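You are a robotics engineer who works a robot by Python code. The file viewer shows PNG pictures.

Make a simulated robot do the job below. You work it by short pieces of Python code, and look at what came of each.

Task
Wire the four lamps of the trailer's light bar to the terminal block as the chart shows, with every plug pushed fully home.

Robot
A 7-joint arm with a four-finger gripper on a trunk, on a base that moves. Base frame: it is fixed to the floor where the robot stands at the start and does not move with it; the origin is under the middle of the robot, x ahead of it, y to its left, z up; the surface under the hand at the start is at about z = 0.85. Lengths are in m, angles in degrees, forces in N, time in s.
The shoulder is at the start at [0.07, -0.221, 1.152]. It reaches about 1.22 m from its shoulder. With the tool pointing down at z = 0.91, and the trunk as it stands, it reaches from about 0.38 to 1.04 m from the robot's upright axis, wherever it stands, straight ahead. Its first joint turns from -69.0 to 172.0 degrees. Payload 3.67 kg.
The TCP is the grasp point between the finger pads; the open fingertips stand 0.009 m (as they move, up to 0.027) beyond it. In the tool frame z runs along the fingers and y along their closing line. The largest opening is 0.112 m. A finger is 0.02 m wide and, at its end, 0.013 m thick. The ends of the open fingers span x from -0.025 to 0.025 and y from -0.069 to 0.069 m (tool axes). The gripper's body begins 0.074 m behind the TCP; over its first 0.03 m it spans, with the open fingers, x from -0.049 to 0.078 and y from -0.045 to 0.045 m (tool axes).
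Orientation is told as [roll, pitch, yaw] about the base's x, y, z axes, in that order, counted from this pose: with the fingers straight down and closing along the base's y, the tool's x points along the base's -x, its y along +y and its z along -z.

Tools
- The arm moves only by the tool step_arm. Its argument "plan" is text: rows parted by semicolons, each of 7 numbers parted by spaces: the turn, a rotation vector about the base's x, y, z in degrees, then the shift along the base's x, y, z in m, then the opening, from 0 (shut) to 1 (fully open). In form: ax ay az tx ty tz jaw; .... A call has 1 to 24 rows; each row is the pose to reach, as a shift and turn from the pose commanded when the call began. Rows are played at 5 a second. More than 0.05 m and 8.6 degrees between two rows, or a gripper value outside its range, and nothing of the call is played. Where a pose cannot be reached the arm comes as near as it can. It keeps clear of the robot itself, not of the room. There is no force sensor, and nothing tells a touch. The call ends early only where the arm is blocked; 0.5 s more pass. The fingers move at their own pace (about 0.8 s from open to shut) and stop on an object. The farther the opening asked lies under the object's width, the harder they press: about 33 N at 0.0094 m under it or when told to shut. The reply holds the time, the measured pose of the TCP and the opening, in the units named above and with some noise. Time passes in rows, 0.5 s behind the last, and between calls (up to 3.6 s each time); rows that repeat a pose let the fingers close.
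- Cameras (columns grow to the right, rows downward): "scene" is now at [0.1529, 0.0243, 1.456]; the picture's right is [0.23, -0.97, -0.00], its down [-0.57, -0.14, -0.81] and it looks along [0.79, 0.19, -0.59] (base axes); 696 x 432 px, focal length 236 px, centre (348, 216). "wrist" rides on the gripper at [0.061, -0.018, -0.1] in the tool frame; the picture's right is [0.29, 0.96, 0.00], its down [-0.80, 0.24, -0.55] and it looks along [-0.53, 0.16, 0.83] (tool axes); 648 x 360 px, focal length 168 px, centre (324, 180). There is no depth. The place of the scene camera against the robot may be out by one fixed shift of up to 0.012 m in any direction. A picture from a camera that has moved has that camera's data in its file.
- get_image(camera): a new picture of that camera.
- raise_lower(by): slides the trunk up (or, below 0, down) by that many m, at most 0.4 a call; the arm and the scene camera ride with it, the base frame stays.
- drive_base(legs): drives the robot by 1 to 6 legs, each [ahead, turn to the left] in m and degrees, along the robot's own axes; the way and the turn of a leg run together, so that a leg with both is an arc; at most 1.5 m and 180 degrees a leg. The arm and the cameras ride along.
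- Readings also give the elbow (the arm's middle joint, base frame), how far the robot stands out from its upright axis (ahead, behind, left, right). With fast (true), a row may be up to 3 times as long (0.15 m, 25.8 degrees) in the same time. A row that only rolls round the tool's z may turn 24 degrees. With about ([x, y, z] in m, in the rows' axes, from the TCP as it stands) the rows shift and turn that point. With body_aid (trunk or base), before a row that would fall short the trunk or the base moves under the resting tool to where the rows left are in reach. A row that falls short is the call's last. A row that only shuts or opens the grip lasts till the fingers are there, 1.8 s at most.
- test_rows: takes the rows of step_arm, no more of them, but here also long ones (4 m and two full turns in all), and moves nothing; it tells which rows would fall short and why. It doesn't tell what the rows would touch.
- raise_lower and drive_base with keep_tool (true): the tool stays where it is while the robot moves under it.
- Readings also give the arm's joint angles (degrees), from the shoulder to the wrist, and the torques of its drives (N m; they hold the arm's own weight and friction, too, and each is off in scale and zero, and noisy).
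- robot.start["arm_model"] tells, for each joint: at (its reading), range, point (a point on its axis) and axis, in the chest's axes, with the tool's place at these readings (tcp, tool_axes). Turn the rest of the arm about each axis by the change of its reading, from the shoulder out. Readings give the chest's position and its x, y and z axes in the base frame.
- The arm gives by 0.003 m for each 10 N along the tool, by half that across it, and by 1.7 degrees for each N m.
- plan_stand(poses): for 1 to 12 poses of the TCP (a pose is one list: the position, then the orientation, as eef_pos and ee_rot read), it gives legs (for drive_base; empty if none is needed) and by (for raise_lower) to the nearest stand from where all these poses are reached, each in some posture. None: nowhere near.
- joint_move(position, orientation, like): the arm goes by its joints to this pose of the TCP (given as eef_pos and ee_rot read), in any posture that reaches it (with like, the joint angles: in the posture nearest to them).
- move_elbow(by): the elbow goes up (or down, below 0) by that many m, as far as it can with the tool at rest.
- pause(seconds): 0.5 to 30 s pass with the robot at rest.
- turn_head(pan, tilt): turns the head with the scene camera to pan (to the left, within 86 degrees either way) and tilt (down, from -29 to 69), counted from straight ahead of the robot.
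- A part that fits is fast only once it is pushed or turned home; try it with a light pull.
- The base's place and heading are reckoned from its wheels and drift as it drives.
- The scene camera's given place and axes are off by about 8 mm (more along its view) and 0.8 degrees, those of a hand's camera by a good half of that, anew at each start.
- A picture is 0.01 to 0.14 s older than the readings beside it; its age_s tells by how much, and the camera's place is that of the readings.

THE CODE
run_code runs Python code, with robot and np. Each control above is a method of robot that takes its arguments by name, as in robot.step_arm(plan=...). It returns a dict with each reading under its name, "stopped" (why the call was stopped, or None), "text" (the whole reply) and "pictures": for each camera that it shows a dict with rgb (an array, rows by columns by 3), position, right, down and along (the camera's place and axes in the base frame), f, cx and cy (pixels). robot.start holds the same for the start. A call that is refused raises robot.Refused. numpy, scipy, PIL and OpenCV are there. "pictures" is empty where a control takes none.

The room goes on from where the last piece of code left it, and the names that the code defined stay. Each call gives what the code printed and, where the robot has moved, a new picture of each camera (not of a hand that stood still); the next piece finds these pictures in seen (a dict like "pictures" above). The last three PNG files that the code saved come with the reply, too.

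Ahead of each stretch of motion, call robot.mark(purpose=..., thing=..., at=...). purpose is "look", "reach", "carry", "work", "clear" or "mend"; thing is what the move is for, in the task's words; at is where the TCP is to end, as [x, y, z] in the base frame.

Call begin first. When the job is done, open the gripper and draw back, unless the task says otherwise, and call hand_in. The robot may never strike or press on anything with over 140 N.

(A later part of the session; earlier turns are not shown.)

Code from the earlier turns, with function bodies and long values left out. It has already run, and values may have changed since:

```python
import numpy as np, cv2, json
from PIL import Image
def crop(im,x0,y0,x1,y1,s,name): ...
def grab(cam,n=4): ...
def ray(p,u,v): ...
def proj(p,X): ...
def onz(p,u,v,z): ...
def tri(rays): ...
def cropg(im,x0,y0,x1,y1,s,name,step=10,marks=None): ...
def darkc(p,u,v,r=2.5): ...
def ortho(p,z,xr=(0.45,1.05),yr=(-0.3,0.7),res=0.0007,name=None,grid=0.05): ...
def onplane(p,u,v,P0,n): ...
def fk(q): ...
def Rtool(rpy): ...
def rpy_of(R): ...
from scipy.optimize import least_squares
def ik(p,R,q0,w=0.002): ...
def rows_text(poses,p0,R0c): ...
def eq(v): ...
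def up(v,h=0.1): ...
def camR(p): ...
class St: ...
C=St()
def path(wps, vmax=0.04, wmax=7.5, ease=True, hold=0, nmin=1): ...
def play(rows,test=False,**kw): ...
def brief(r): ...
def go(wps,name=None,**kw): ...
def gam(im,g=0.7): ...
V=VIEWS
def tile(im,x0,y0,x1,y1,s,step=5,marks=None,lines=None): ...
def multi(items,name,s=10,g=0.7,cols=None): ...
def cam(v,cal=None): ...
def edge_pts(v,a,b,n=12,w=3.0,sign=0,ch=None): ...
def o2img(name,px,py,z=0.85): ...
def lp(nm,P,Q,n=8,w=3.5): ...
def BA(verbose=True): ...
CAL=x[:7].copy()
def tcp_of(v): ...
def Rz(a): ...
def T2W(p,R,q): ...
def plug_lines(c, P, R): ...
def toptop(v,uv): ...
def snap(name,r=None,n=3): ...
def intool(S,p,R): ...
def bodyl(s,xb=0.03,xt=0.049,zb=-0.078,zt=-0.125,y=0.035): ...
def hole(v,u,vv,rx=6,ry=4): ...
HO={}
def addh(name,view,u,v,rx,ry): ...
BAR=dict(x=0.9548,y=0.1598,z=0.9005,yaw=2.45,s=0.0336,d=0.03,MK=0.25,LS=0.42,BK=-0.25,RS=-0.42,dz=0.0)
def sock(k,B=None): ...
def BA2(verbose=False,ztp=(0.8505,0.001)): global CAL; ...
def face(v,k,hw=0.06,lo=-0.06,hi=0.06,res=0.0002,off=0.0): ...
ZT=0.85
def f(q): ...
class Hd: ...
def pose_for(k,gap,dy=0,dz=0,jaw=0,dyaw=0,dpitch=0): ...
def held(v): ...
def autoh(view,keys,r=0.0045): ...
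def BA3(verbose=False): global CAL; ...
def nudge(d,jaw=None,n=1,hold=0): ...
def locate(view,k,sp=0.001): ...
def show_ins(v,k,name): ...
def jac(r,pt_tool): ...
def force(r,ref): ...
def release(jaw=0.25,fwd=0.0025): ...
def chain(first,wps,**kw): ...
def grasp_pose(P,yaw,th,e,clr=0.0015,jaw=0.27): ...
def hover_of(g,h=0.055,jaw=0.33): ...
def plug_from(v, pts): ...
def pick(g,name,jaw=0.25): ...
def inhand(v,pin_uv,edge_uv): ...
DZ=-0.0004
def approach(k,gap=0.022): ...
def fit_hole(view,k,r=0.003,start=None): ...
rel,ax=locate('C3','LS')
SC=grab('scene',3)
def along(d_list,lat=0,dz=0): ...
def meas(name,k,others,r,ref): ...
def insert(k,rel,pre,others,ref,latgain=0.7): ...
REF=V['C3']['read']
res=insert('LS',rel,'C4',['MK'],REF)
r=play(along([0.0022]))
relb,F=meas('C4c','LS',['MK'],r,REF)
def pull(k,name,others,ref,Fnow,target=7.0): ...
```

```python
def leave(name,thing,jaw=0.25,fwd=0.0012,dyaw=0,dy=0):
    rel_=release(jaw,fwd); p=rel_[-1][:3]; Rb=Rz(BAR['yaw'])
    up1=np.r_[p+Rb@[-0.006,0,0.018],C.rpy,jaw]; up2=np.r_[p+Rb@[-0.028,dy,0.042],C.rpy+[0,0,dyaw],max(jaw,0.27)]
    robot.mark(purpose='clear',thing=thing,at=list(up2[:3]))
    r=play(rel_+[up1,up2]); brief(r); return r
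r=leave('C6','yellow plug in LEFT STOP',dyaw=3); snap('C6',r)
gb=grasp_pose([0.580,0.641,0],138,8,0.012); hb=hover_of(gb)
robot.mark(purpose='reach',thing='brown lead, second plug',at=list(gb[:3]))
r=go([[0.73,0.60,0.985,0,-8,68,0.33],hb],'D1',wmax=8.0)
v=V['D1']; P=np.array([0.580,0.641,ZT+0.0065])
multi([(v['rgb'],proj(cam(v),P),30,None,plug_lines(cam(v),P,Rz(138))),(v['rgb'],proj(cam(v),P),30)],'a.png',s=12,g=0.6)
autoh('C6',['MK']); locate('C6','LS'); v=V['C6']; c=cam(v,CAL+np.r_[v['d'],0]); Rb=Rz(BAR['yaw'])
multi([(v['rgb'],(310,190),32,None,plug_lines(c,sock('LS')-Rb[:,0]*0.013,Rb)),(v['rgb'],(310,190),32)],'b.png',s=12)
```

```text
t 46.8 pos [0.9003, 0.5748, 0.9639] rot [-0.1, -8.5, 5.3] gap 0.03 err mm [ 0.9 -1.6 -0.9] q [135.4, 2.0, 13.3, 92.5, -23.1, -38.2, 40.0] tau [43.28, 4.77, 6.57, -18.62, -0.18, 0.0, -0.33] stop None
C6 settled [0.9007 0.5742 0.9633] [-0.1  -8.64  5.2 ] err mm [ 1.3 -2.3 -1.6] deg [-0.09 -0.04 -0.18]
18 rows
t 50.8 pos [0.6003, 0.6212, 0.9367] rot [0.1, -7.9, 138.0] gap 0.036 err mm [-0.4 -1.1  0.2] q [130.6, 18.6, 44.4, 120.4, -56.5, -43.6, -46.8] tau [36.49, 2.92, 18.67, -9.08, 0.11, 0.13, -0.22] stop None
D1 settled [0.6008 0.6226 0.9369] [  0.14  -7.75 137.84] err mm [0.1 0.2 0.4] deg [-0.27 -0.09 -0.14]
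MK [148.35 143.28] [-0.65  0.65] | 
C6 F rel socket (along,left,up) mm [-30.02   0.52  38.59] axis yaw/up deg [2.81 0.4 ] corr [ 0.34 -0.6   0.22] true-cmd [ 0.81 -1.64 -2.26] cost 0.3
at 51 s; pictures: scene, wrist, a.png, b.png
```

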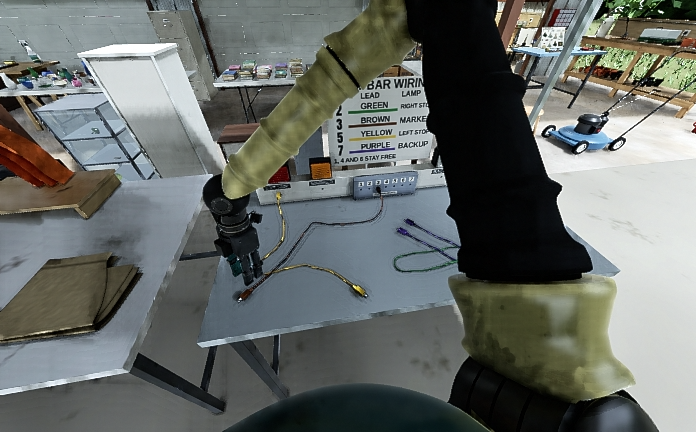

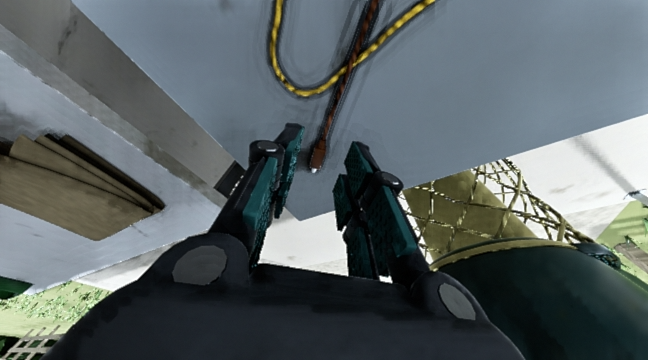

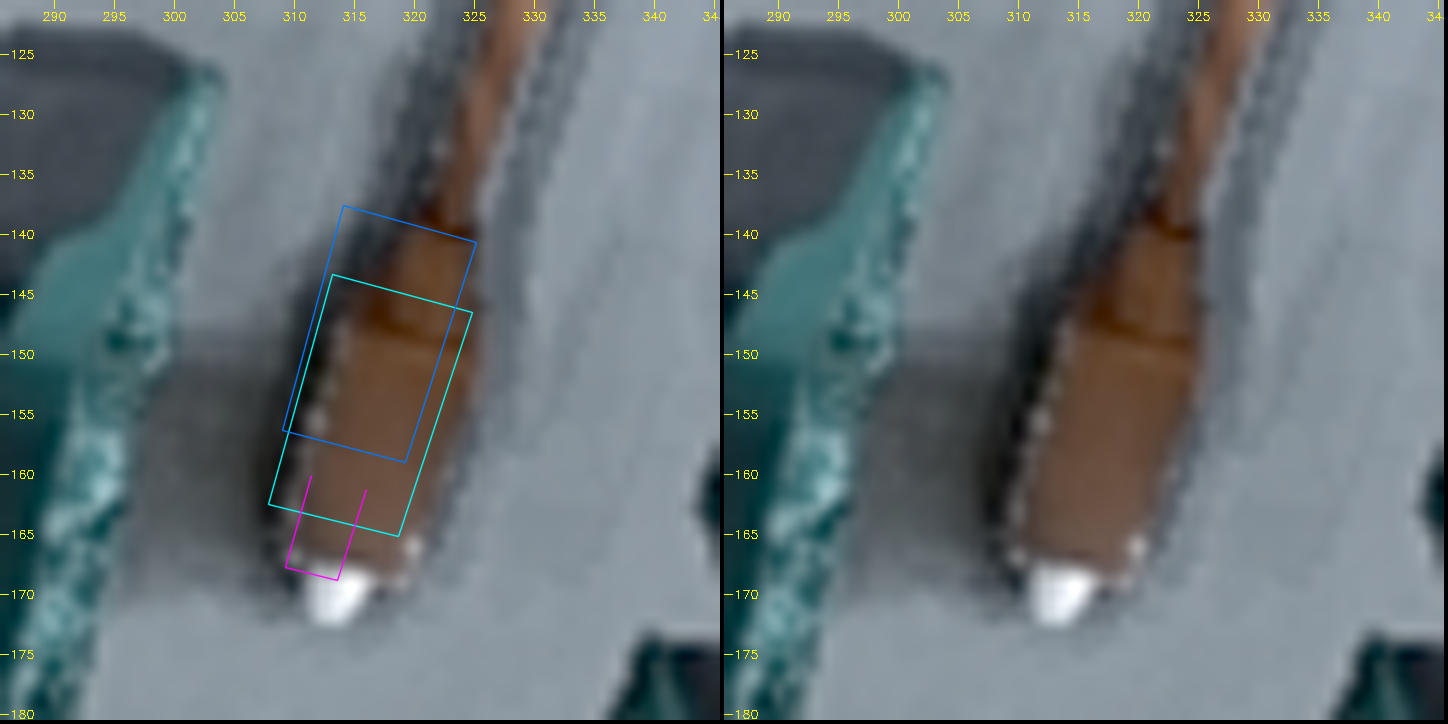

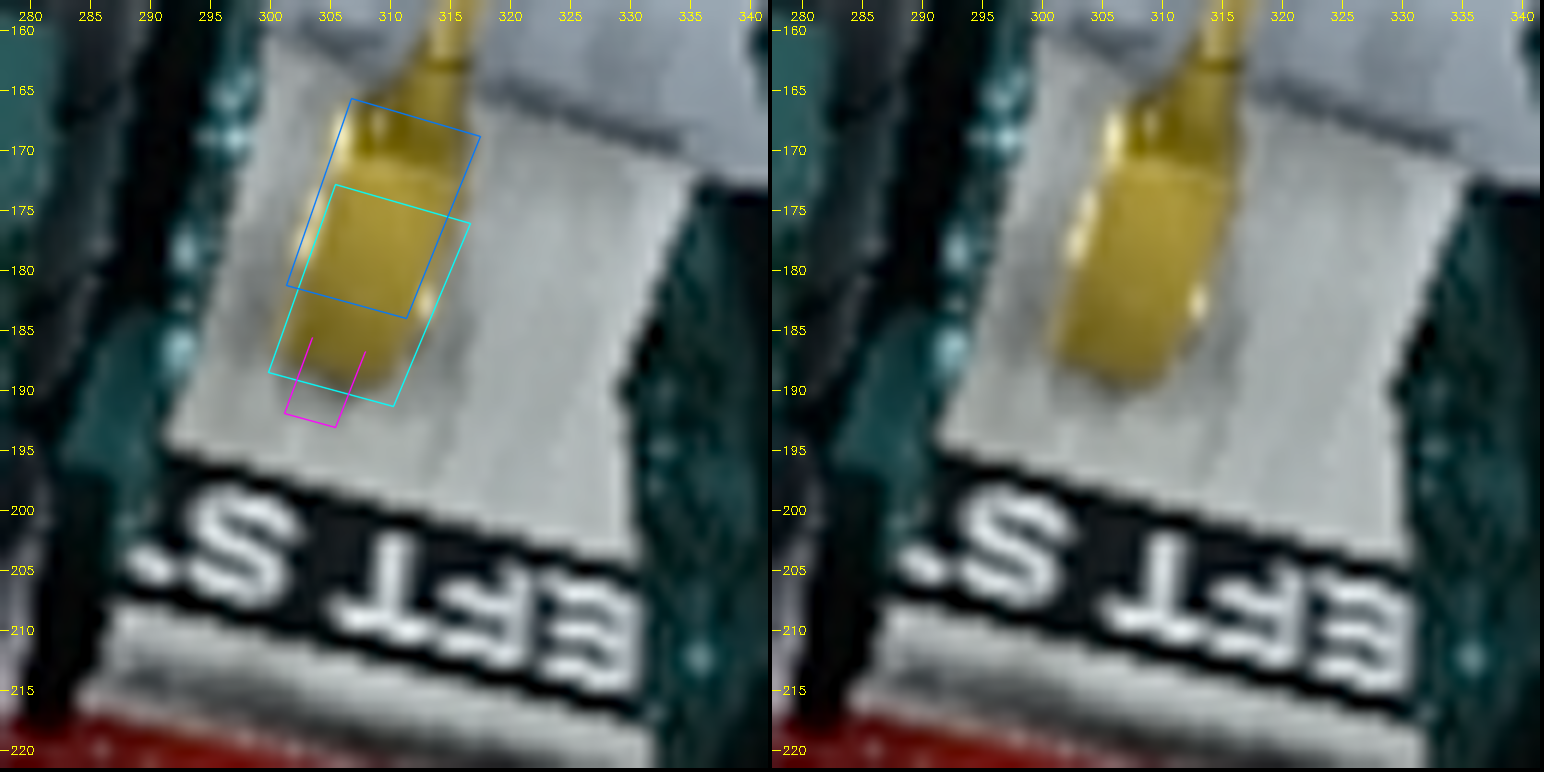

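```python
P,yaw=plug_from(V['D1'],[(313.5,147),(325.2,150),(319.9,169.4),(308.9,166.8)])
g=grasp_pose(P,yaw,8,0.012); print(g.round(4))
r=pick(g,'D2')
```

```text
plug [0.5743 0.6432 0.8565] 140.7 sides [0.0131 0.0275 0.0135 0.0275]
[  0.5959   0.6255   0.8815   0.      -8.     140.7093   0.27  ]
t 52.8 pos [0.5955, 0.6251, 0.8802] rot [0.0, -8.2, 140.8] gap 0.0132 err mm [-0.4 -0.4 -1.3] q [126.5, 16.2, 42.2, 120.2, -61.1, -39.2, -46.7] tau [36.74, 2.57, 18.31, -7.3, 0.06, 0.09, -0.27] stop None
D2 settled [0.596  0.6244 0.8812] [-1.1000e-01 -8.0600e+00  1.4087e+02] err mm [ 0.  -1.1 -0.3] deg [ 0.13 -0.02  0.15]
at 53 s; pictures: scene, wrist, a.png
```

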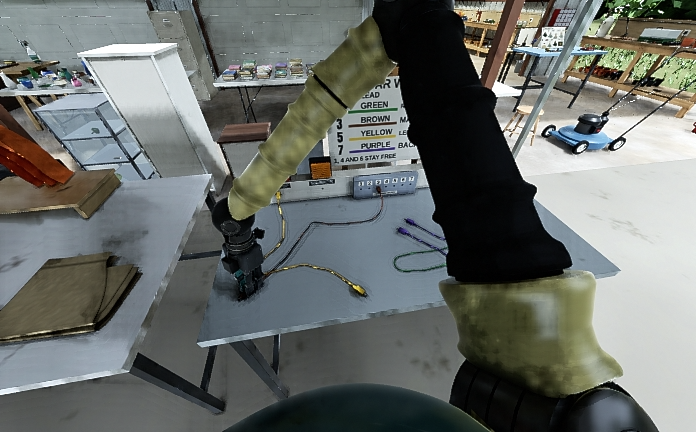

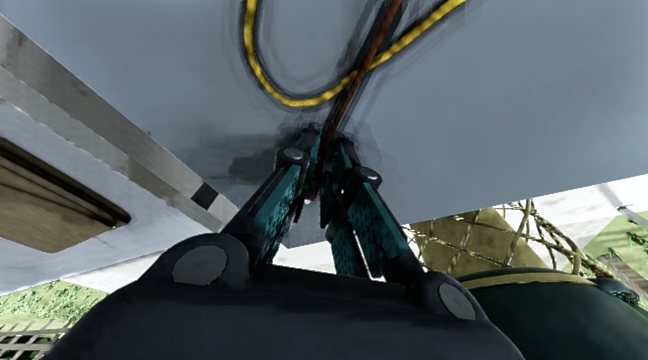

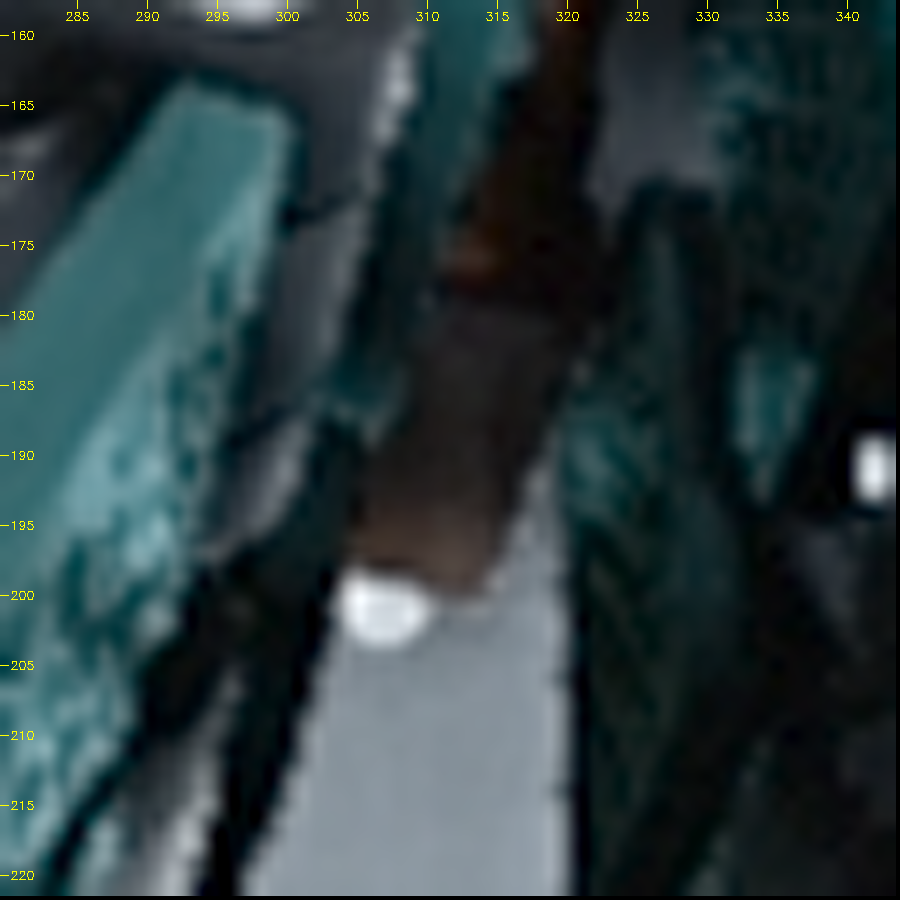

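```python
inhand(V['D2'],(306.7,203.4),(310,199.8))
w=approach('MK'); mid=pose_for('MK',0.065,dy=0.004,dz=0.018); mid[5]+=5
p=C.p.copy()
wps=[[p[0]+0.010,p[1]-0.008,0.945,0,-8,135,0],[0.73,0.50,1.0,0,-8,68,0],mid,w]
print(w.round(4),play(path(wps),test=True),len(path(wps)))
robot.mark(purpose='carry',thing='brown plug to the MARKER lamp',at=list(pose_for('MK',0)[:3]))
r=go(wps,'D3',wmax=8.0)
fit_hole('D3','MK'); rel,ax=locate('D3','MK'); show_ins(V['D3'],'MK','a.png')
Image.fromarray(tile(V['D3']['rgb'],0,0,648,360,2.5,step=0,marks=[proj(cam(V['D3']),sock(k)) for k in ['1','2','3','LS']])).save('b.png')
```

```text
F tool [-0.037   0.      0.0298] seen y 0.0009 pin 0.0122 axis [-0.99  0.    0.14] det 1.0 dz -0.0004
[ 0.9143  0.4065  0.9238  0.     -8.4614  2.3645  0.    ] every row is in reach 21
20 rows
t 57.3 pos [0.9142, 0.404, 0.924] rot [0.0, -8.4, 2.2] gap 0.0132 err mm [-0.1 -2.5  0.2] q [137.0, 13.2, 5.2, 100.4, -29.6, -31.5, 36.6] tau [40.63, -4.61, 7.2, -15.86, -0.38, -0.02, -0.29] stop None
D3 settled [0.9128 0.4046 0.9235] [ 0.03 -8.31  2.04] err mm [-1.6 -1.9 -0.3] deg [ 0.02  0.15 -0.32]
MK D3 [ 3.0587e+02  2.0871e+02  1.2325e+02 -2.2600e+00  1.0700e+00  1.6000e-01] pred [305.7  209.93]
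D3 F rel socket (along,left,up) mm [-22.93  -1.56   0.49] axis yaw/up deg [-0.32  0.29] corr [-0.14  1.12 -0.21] true-cmd [-0.83 -1.38  0.57] cost 0.7
at 57 s; pictures: scene, wrist, a.png, b.png
```

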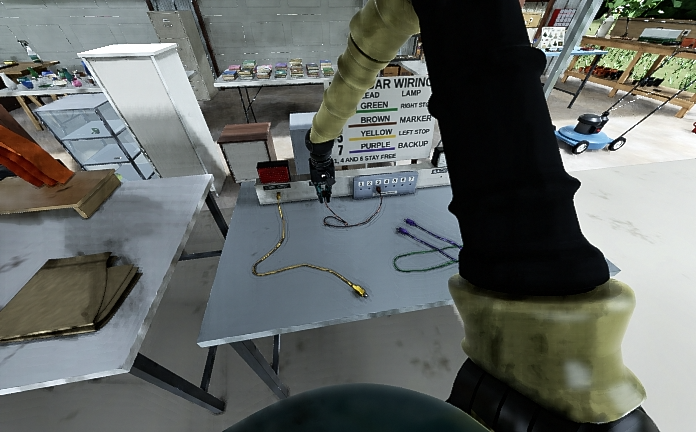

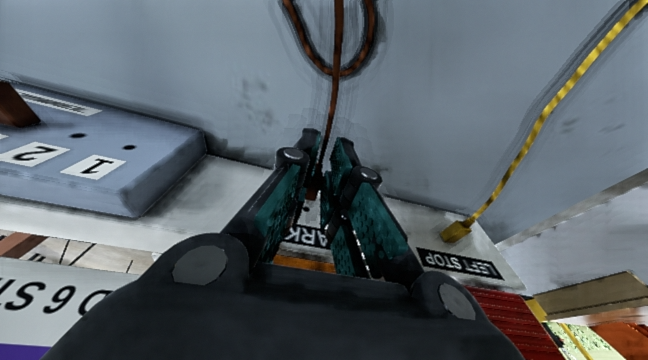

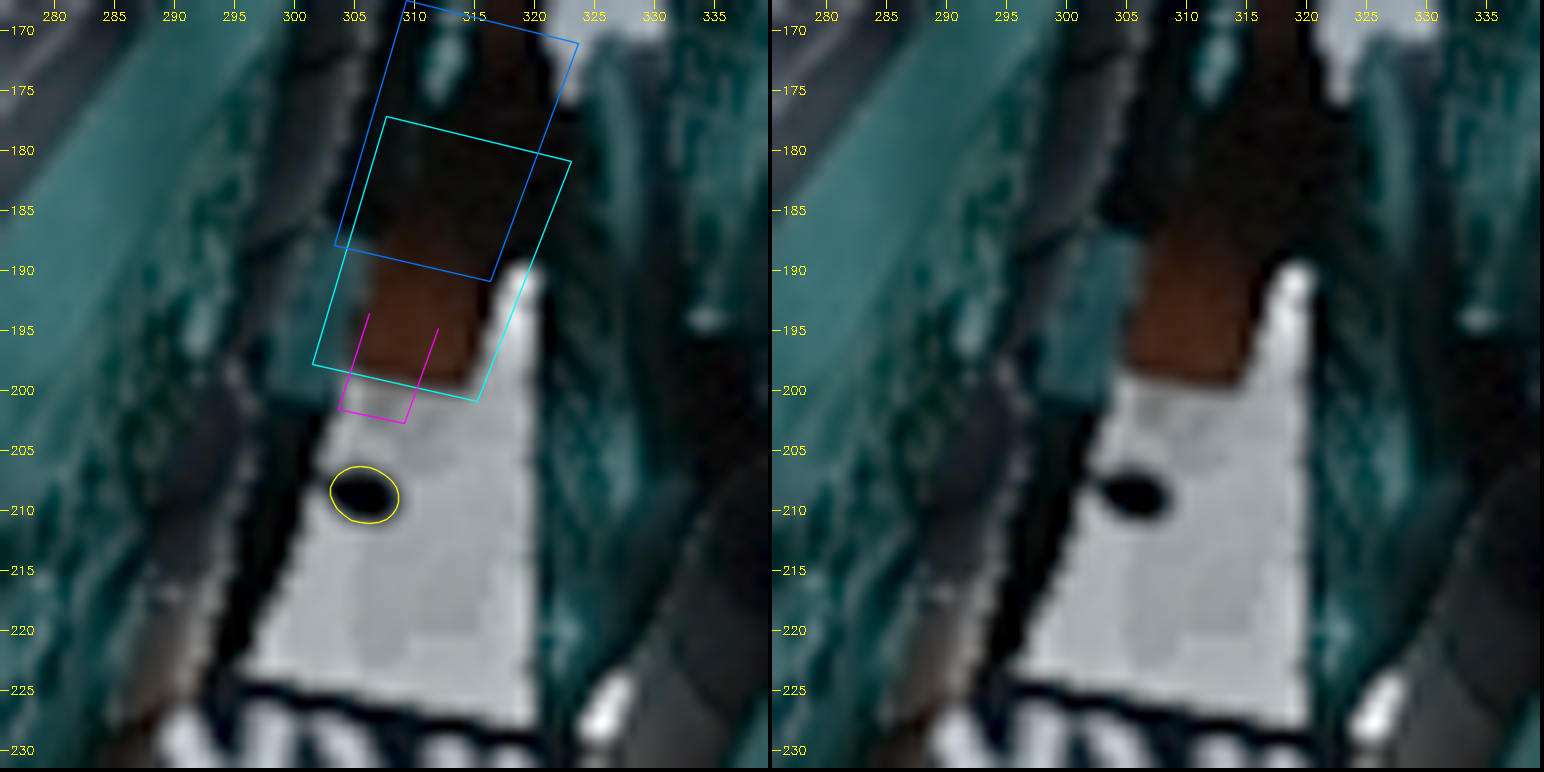

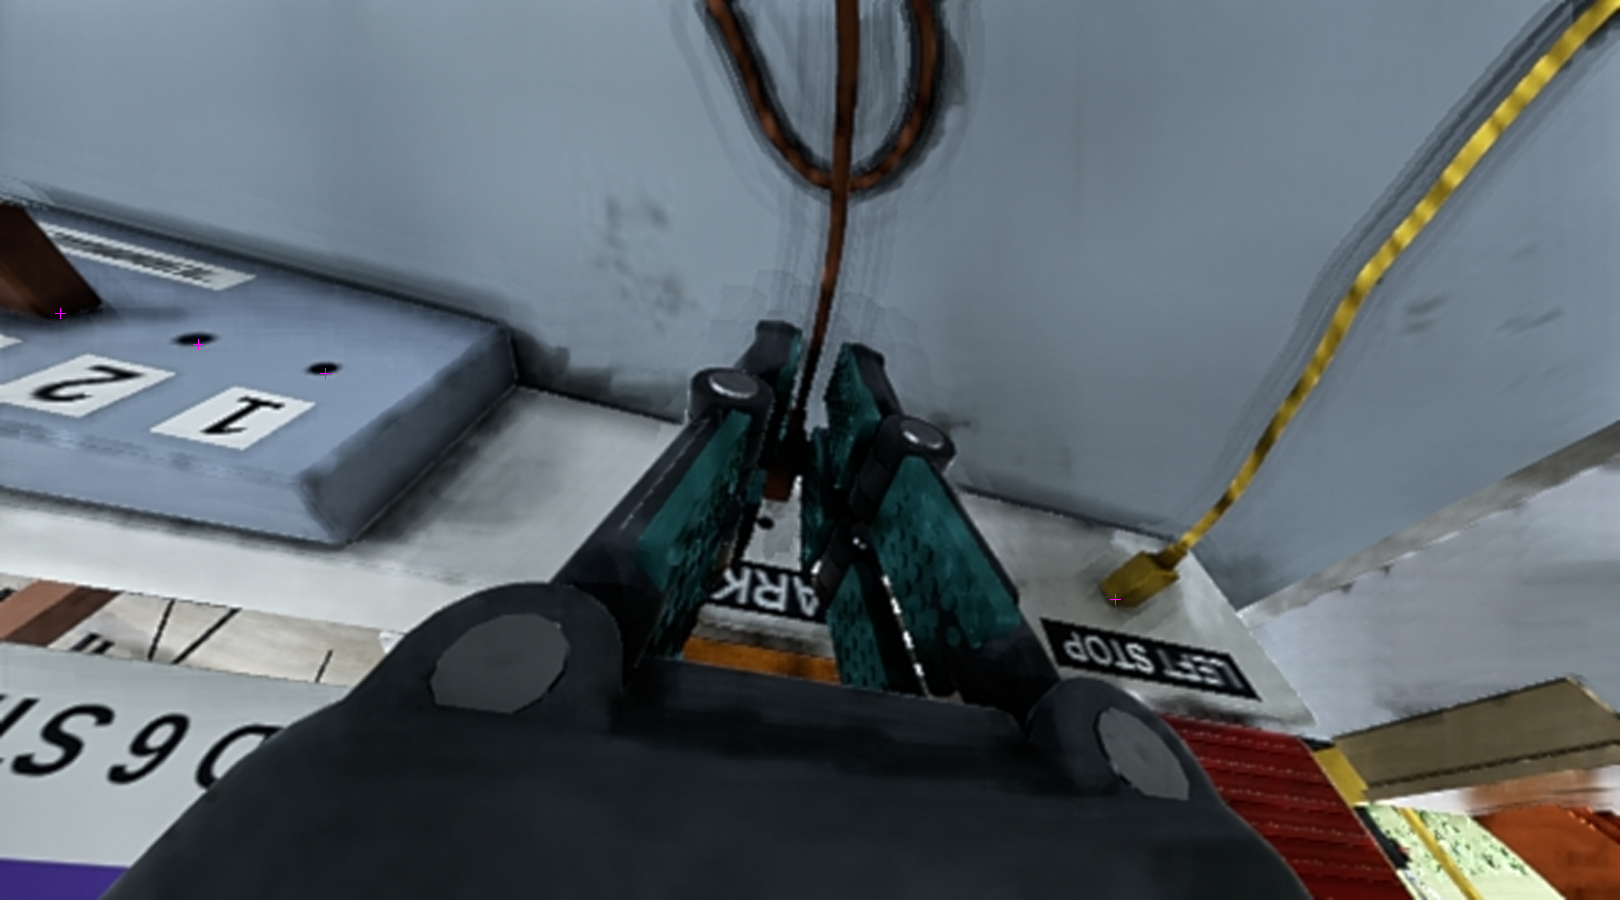

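```python
autoh('D3',['1','2'],r=0.005); rel,ax=locate('D3','MK')
def seat_img(view,ks,name,h=26,s=10,gap=0.0):
    v=V[view]; c=cam(v,CAL+np.r_[v.get('d',np.zeros(6)),0]); Rb=Rz(BAR['yaw']); it=[]
    for k in ks:
        P=sock(k)-Rb[:,0]*(0.013+gap); u=proj(c,sock(k)-Rb[:,0]*0.008)
        fr=proj(c,sock(k)-Rb[:,0]*gap+np.array([[0,-1,-1],[0,1,-1],[0,1,1],[0,-1,1],[0,-1,-1]])@Rb.T*0.0065)
        it.append((v['rgb'],u,h,None,plug_lines(c,P,Rb)[:2]+[(fr,(255,0,255))]))
    multi(it+[x[:3] for x in it],name,s=s,g=0.55,cols=len(ks))
seat_img('D3',['3','LS'],'a.png',h=30,s=10)
```

```text
1 [128.83 147.  ] [-0.72 -1.81] | 2 [ 77.42 135.26] [-1.18 -1.96] | 
D3 F rel socket (along,left,up) mm [-22.29  -1.49  -0.03] axis yaw/up deg [-0.3   0.29] corr [-0.35  1.2   0.6 ] true-cmd [-0.19 -1.32  0.05] cost 1.3
at 57 s; pictures: a.png
```

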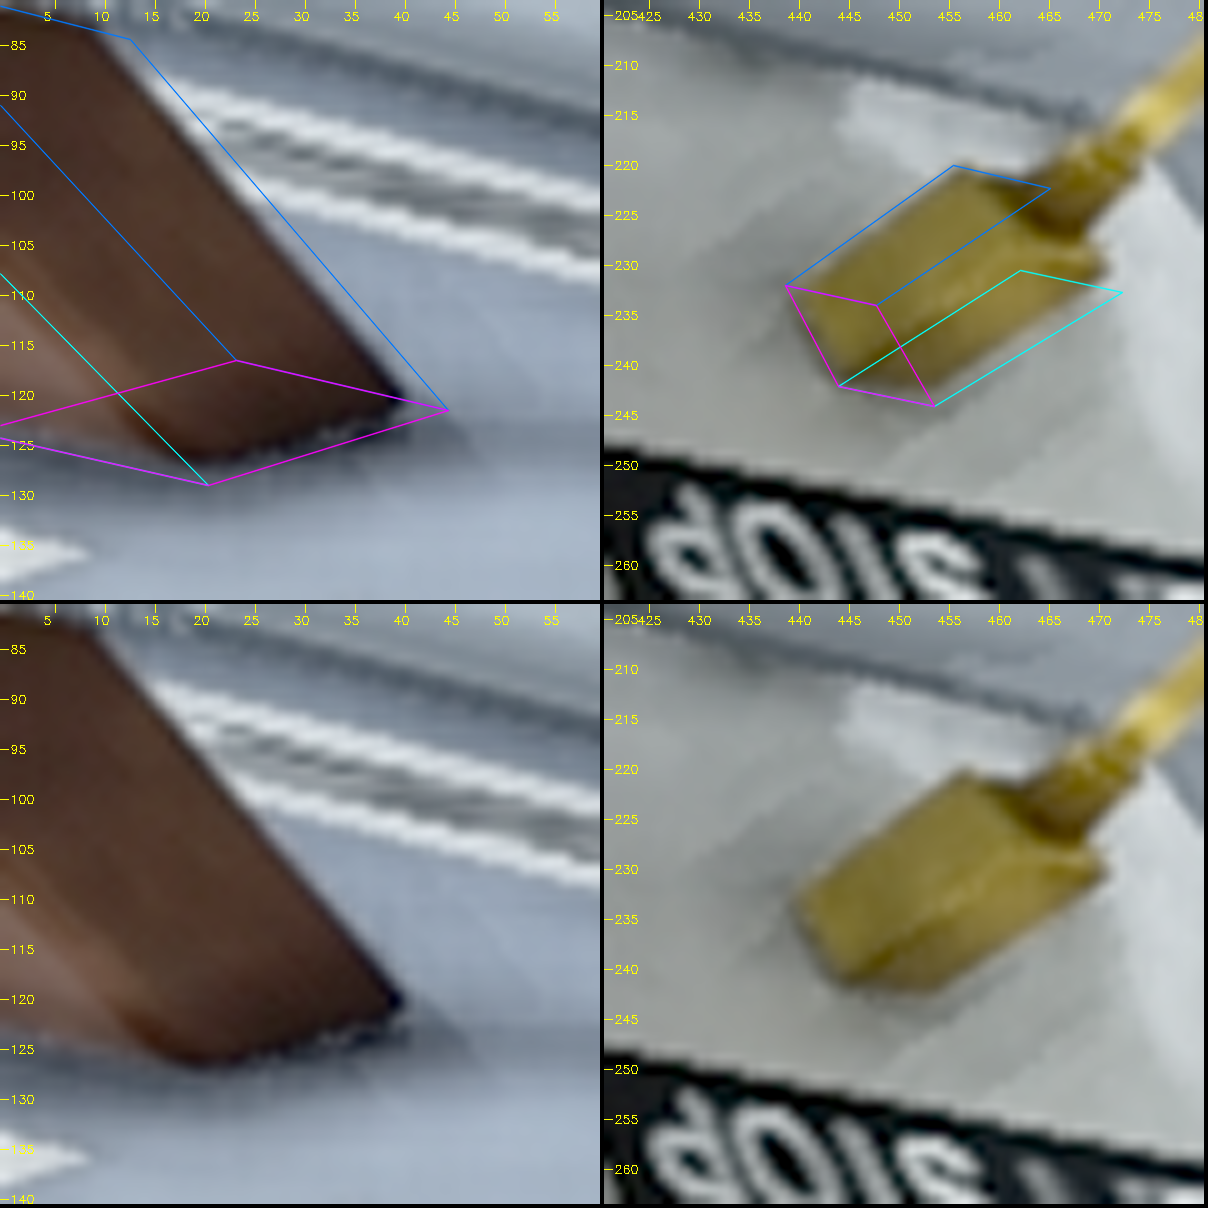

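```python
NAMES={'LS':'LEFT STOP','MK':'MARKER','BK':'BACKUP','RS':'RIGHT STOP'}
def insert(k,rel,pre,others,ref,col,latgain=0.65):
    nm=NAMES.get(k,'terminal '+k)
    robot.mark(purpose='work',thing='push the %s plug home in %s'%(col,nm),at=list(pose_for(k,0.0015)[:3]))
    d=-rel[0]-0.0065
    r=play(along([d-0.009,d-0.004,d],lat=-rel[1]*latgain,dz=DZ-rel[2])); brief(r)
    rel2,F=meas(pre+'a',k,others,r,ref)
    if rel2[0]<-0.0108 or F[0]>15:
        print('NOT ENTERED?'); show_ins(V[pre+'a'],k,'a.png'); return None
    r=play(along([0.005,0.010,0.0142],lat=-np.clip(F[1]*0.0002,-0.001,0.001),dz=-np.clip(F[2]*0.0002,-0.001,0.001))); brief(r)
    rel3,F=meas(pre+'b',k,others,r,ref)
    if rel3[0]<-0.0026 or F[0]<22:
        print('NOT HOME?'); show_ins(V[pre+'b'],k,'a.png'); return None
    robot.mark(purpose='work',thing='light pull on the %s plug in %s'%(col,nm),at=list(C.p-0.012*Rz(BAR['yaw'])[:,0]))
    d=(F[0]+7)/3.5/1000+0.001
    r=play(along([-d*0.6,-d])); brief(r); rel4,F=meas(pre+'c',k,others,r,ref)
    multi([(V[pre+n]['rgb'],(308,200),24) for n in 'abc'],'a.png',s=10,g=0.6); return rel4,F
REF=V['D3']['read']
res=insert('MK',rel,'D4',['1','2'],REF,'brown')
```

```text
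t 58.2 pos [0.9284, 0.4061, 0.9227] rot [-0.1, -8.0, 2.5] gap 0.0132 err mm [-1.7 -2.1 -0.7] q [135.7, 13.9, 5.8, 98.0, -29.3, -33.1, 35.3] tau [43.51, -3.53, 5.72, -20.04, -0.97, 0.92, -0.15] stop None
D4a settled [0.9272 0.4072 0.9232] [ 0.06 -8.03  2.46] err mm [-2.9 -1.  -0.2] deg [0.04 0.44 0.1 ]
force by hand (along,left,up) N [ 5.4 -1.9  2.3] M [ 0.01  0.   -0.04] res [-0.07  0.21  0.19 -0.1   0.   -0.    0.02]
1 [115.63 129.44] [ 0.05 -1.16] | 2 [ 58.45 115.53] [-0.61 -1.3 ] | 
D4a F rel socket (along,left,up) mm [-8.12 -0.17 -1.13] axis yaw/up deg [ 0.13 -0.02] corr [-1.22  0.48  0.77] true-cmd [-1.68 -1.35 -0.46] cost 1.7
t 59.2 pos [0.9362, 0.4075, 0.9239] rot [-0.2, -7.0, 2.3] gap 0.0132 err mm [-8.1 -1.6  1. ] q [134.7, 14.2, 6.4, 95.8, -28.6, -35.4, 34.5] tau [46.29, -4.73, 6.79, -36.43, -2.02, 6.59, -0.32] stop None
D4b settled [0.9353 0.4069 0.9229] [-0.08 -6.97  2.16] err mm [-9.  -2.2 -0. ] deg [-0.13  1.48 -0.22]
force by hand (along,left,up) N [30.5  4.6 -1.2] M [ 0.06  0.09 -0.16] res [-1.04 -0.29 -0.43 -2.95  0.19 -0.08 -0.  ]
1 [112.4  120.78] [ 0.87 -1.45] | 2 [ 54.08 106.26] [ 1.13 -1.5 ] | 
D4b F rel socket (along,left,up) mm [-1.09 -0.27 -1.09] axis yaw/up deg [-0.21 -1.06] corr [-0.16  1.01 -0.27] true-cmd [-8.38 -1.79  0.78] cost 0.7
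t 60.0 pos [0.9344, 0.4082, 0.9232] rot [-0.1, -8.4, 2.1] gap 0.0132 err mm [ 1.8 -0.4  0.3] q [135.5, 13.4, 5.6, 97.3, -29.0, -33.0, 35.4] tau [42.82, -5.27, 10.03, -11.48, 0.22, -1.26, -0.3] stop None
D4c settled [0.9347 0.407  0.9237] [-0.14 -8.44  2.09] err mm [ 2.1 -1.7  0.8] deg [-0.14  0.01 -0.3 ]
force by hand (along,left,up) N [-9.1  1.3  5. ] M [ 0.   -0.03 -0.  ] res [ 0.32  0.63  0.37  1.02 -0.06  0.03  0.04]
1 [111.54 121.73] [-1.78  0.03] | 2 [ 53.01 107.32] [-2.49 -0.06] | 
D4c F rel socket (along,left,up) mm [-1.35 -0.13 -1.03] axis yaw/up deg [-0.28  0.37] corr [-0.06 -0.32  0.85] true-cmd [ 2.43 -1.15 -0.18] cost 0.6
at 60 s; pictures: scene, wrist, a.png
```

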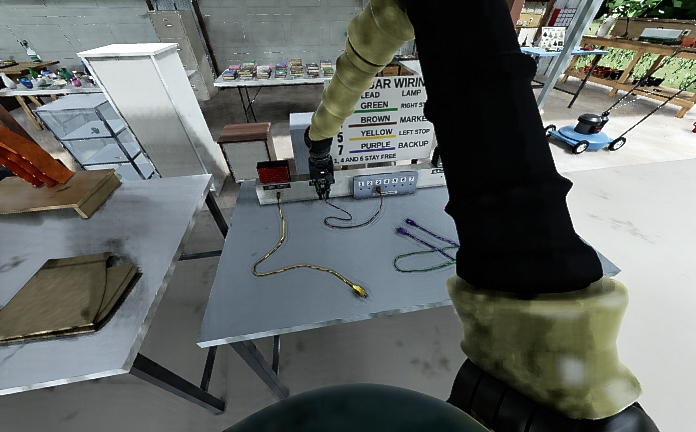

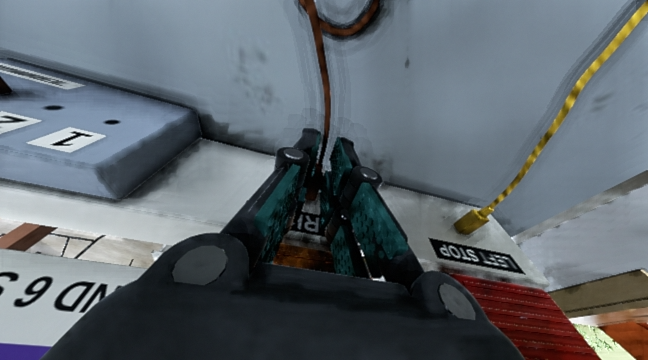

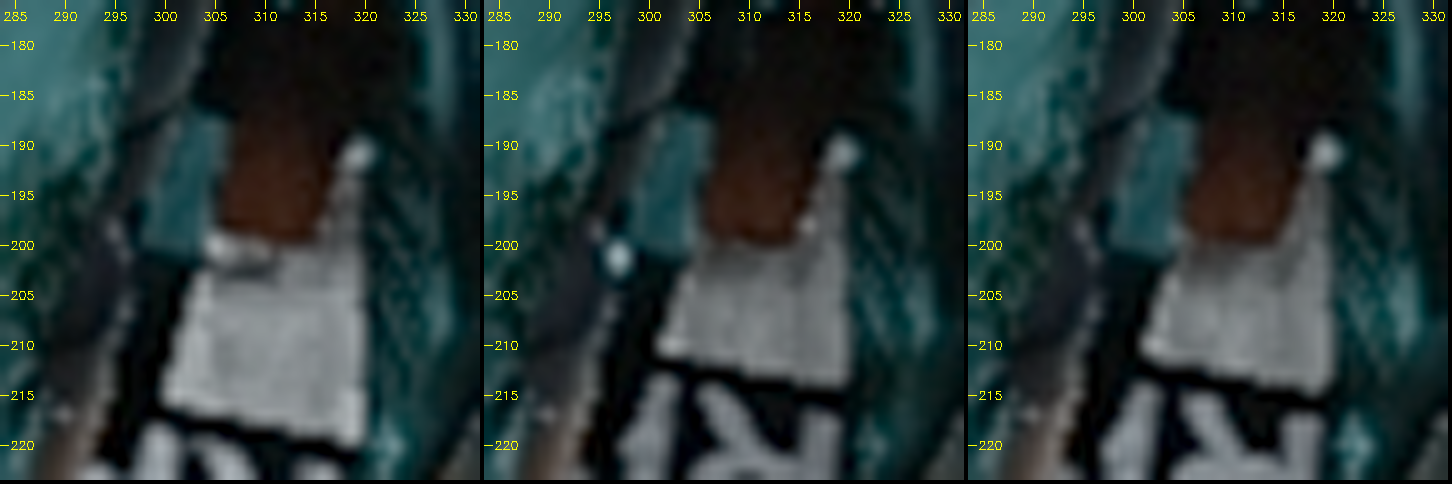

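```python
DZ=-0.0009
def to_hover(P,yaw,th,e,mid,name,thing):
    g=grasp_pose(P,yaw,th,e); h=hover_of(g); wps=list(mid)+[h]
    t=play(path(wps+[g],wmax=8.0)[:24],test=True); print(t)
    if 'every row' not in t: return None
    robot.mark(purpose='reach',thing=thing,at=list(g[:3]))
    r=go(wps,name,wmax=8.0); v=V[name]; P=np.array([P[0],P[1],ZT+0.0065])
    multi([(v['rgb'],proj(cam(v),P),30,None,plug_lines(cam(v),P,Rz(yaw))),(v['rgb'],proj(cam(v),P),30)],'a.png',s=12,g=0.6); return r
r=leave('D5','brown plug in MARKER',fwd=0.002,dyaw=-3); snap('D5',r)
r=to_hover([0.543,0.330,0],-137,6,0.011,[[0.73,0.38,0.985,0,-7,-68,0.33]],'E1','yellow lead, second plug')
```

```text
t 61.8 pos [0.9034, 0.4058, 0.966] rot [0.1, -8.4, -0.9] gap 0.03 err mm [-3.2 -1.8  1.1] q [141.0, 13.0, 5.3, 101.8, -28.5, -34.3, 39.0] tau [38.48, -4.95, 7.49, -16.98, -0.21, 0.31, -0.27] stop None
D5 settled [0.9035 0.4054 0.9664] [ 0.1  -8.45 -0.91] err mm [-3.1 -2.2  1.5] deg [ 0.1   0.01 -0.26]
every row is in reach
19 rows
t 66.1 pos [0.5604, 0.3454, 0.9359] rot [0.0, -6.0, -137.1] gap 0.0357 err mm [-1.4 -2.2  0.1] q [155.5, -13.8, -6.1, 142.3, 34.2, -23.3, 124.1] tau [25.17, 9.38, -3.7, -6.79, 0.01, -0.2, -0.34] stop None
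E1 settled [0.5608 0.3464 0.9363] [  -0.16   -5.9  -137.17] err mm [-1.  -1.2  0.5] deg [ 0.18  0.03 -0.18]
at 66 s; pictures: scene, wrist, a.png
```

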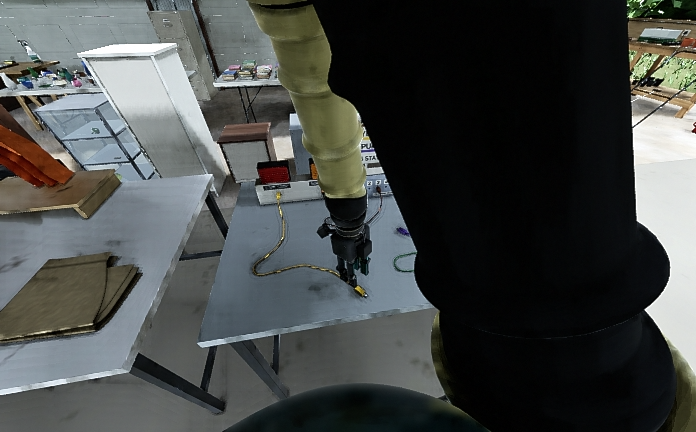

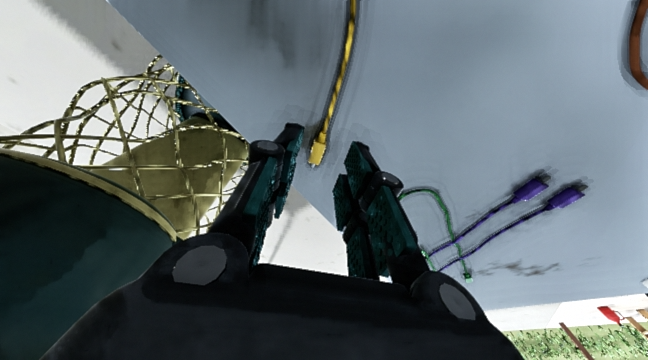

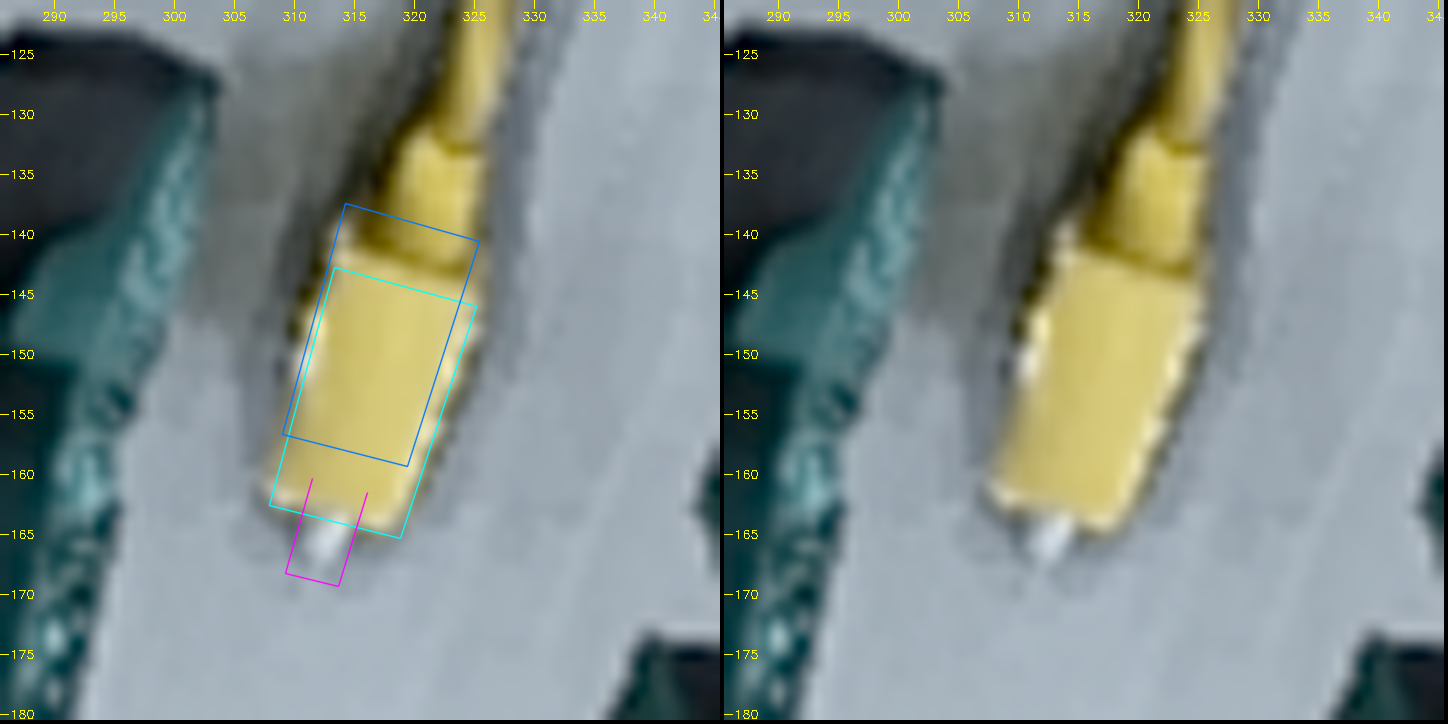

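```python
P,yaw=plug_from(V['E1'],[(313.2,141.3),(325.4,144.4),(318.8,165.1),(307.4,162.2)])
g=grasp_pose(P,yaw,6,0.011); print(g.round(4))
r=pick(g,'E2')
```

```text
plug [0.543  0.3305 0.8565] -137.0 sides [0.0132 0.0276 0.0136 0.0273]
[   0.5618    0.3481    0.8808    0.       -6.     -136.9723    0.27  ]
t 67.6 pos [0.5621, 0.345, 0.8799] rot [-0.1, -6.1, -137.1] gap 0.0133 err mm [ 0.3 -3.1 -0.9] q [147.8, -9.7, -4.2, 141.7, 35.2, -14.7, 123.6] tau [27.41, 7.04, -1.79, -3.97, -0.18, -0.12, -0.3] stop None
E2 settled [0.5624 0.3458 0.8801] [  -0.18   -6.1  -137.04] err mm [ 0.6 -2.3 -0.7] deg [ 0.06  0.19 -0.09]
at 68 s; pictures: scene, wrist, a.png
```

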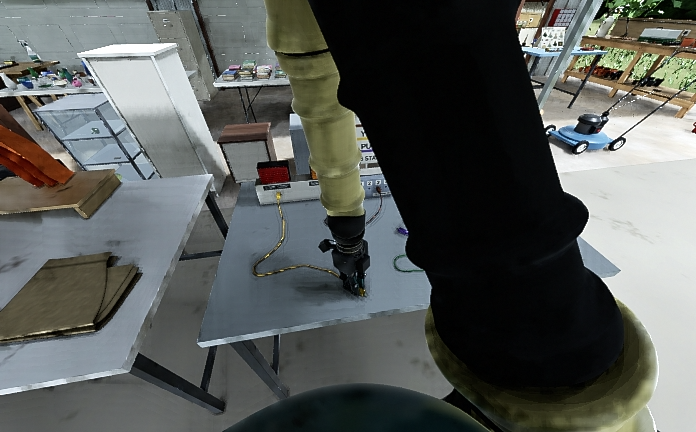

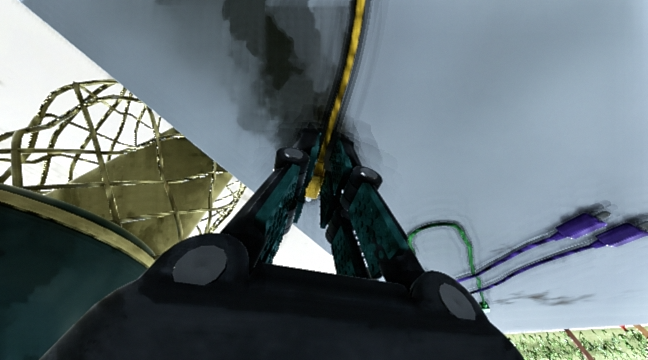

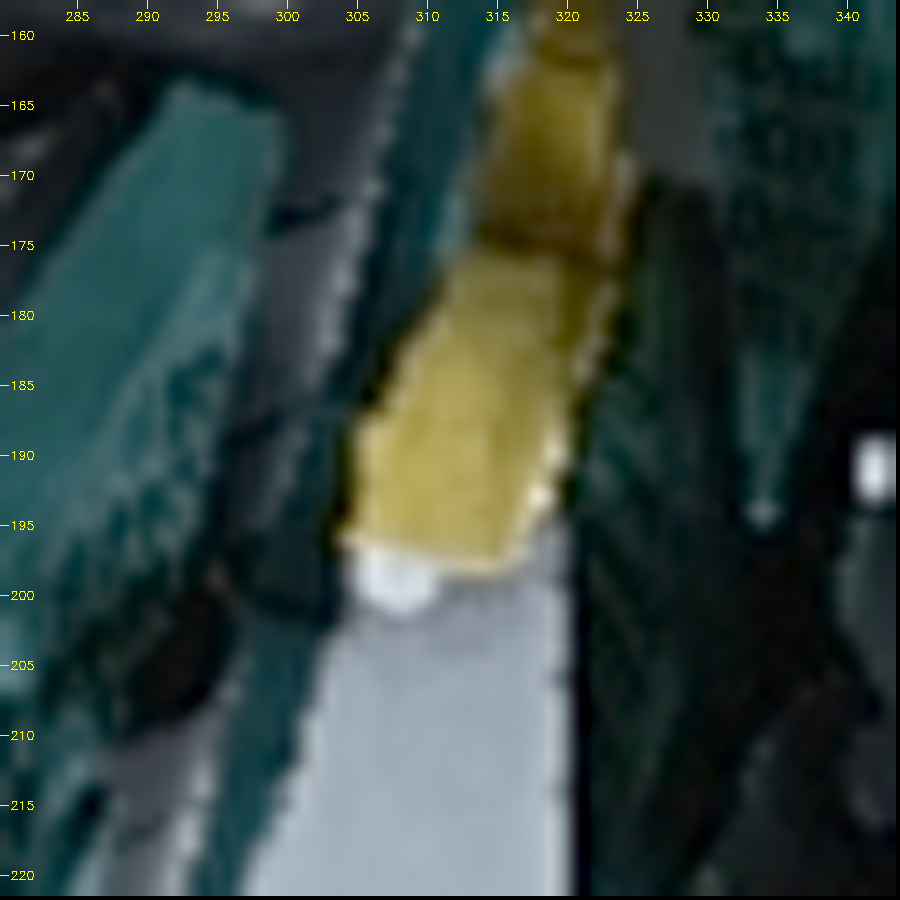

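```python
inhand(V['E2'],(308,201.5),(310,197.8))
w=approach('5'); mid=pose_for('5',0.042,dy=0.012,dz=0.016); mid[5]-=3
p=C.p.copy()
wps=[[p[0]+0.012,p[1]+0.008,0.945,0,-6,-130,0],[0.74,0.33,1.0,0,-6,-72,0],[0.852,0.20,0.975,0,-6,-18,0],mid,w]
t=play(path(wps,wmax=8),test=True); print(w.round(4),t,len(path(wps,wmax=8)))
if 'every row' in t:
    robot.mark(purpose='carry',thing='yellow plug to terminal 5',at=list(pose_for('5',0)[:3]))
    r=go(wps,'E3',wmax=8.0)
    fit_hole('E3','5'); rel,ax=locate('E3','5'); show_ins(V['E3'],'5','a.png')
    Image.fromarray(tile(V['E3']['rgb'],0,0,648,360,2.5,step=0,marks=[proj(cam(V['E3']),sock(k)) for k in ['1','2','4','6','7','BK']])).save('b.png')
```

```text
F tool [-0.0327  0.      0.0272] seen y 0.0011 pin 0.0109 axis [-0.994  0.     0.106] det 1.0 dz -0.0
[ 0.9013  0.1217  0.9226  0.     -6.4992  2.3645  0.    ] every row is in reach 20
20 rows
t 72.1 pos [0.9028, 0.1201, 0.9216] rot [0.0, -6.3, 2.1] gap 0.0133 err mm [ 1.5 -1.6 -1. ] q [147.5, 35.2, -10.0, 103.5, -39.6, -34.8, 20.5] tau [32.27, -25.13, 11.37, -14.77, -0.28, 0.24, -0.24] stop None
E3 settled [0.9022 0.1197 0.9213] [-0.01 -6.29  2.06] err mm [ 0.9 -1.9 -1.3] deg [-0.02  0.21 -0.3 ]
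5 E3 [ 3.0676e+02  2.0807e+02  7.7660e+01 -2.5800e+00  1.0300e+00  1.8000e-01] pred [306.74 209.05]
E3 F rel socket (along,left,up) mm [-20.65  -1.55  -1.29] axis yaw/up deg [-0.3   0.22] corr [-0.01  0.86 -0.14] true-cmd [ 1.48 -1.3  -0.68] cost 0.4
at 72 s; pictures: scene, wrist, a.png, b.png
```

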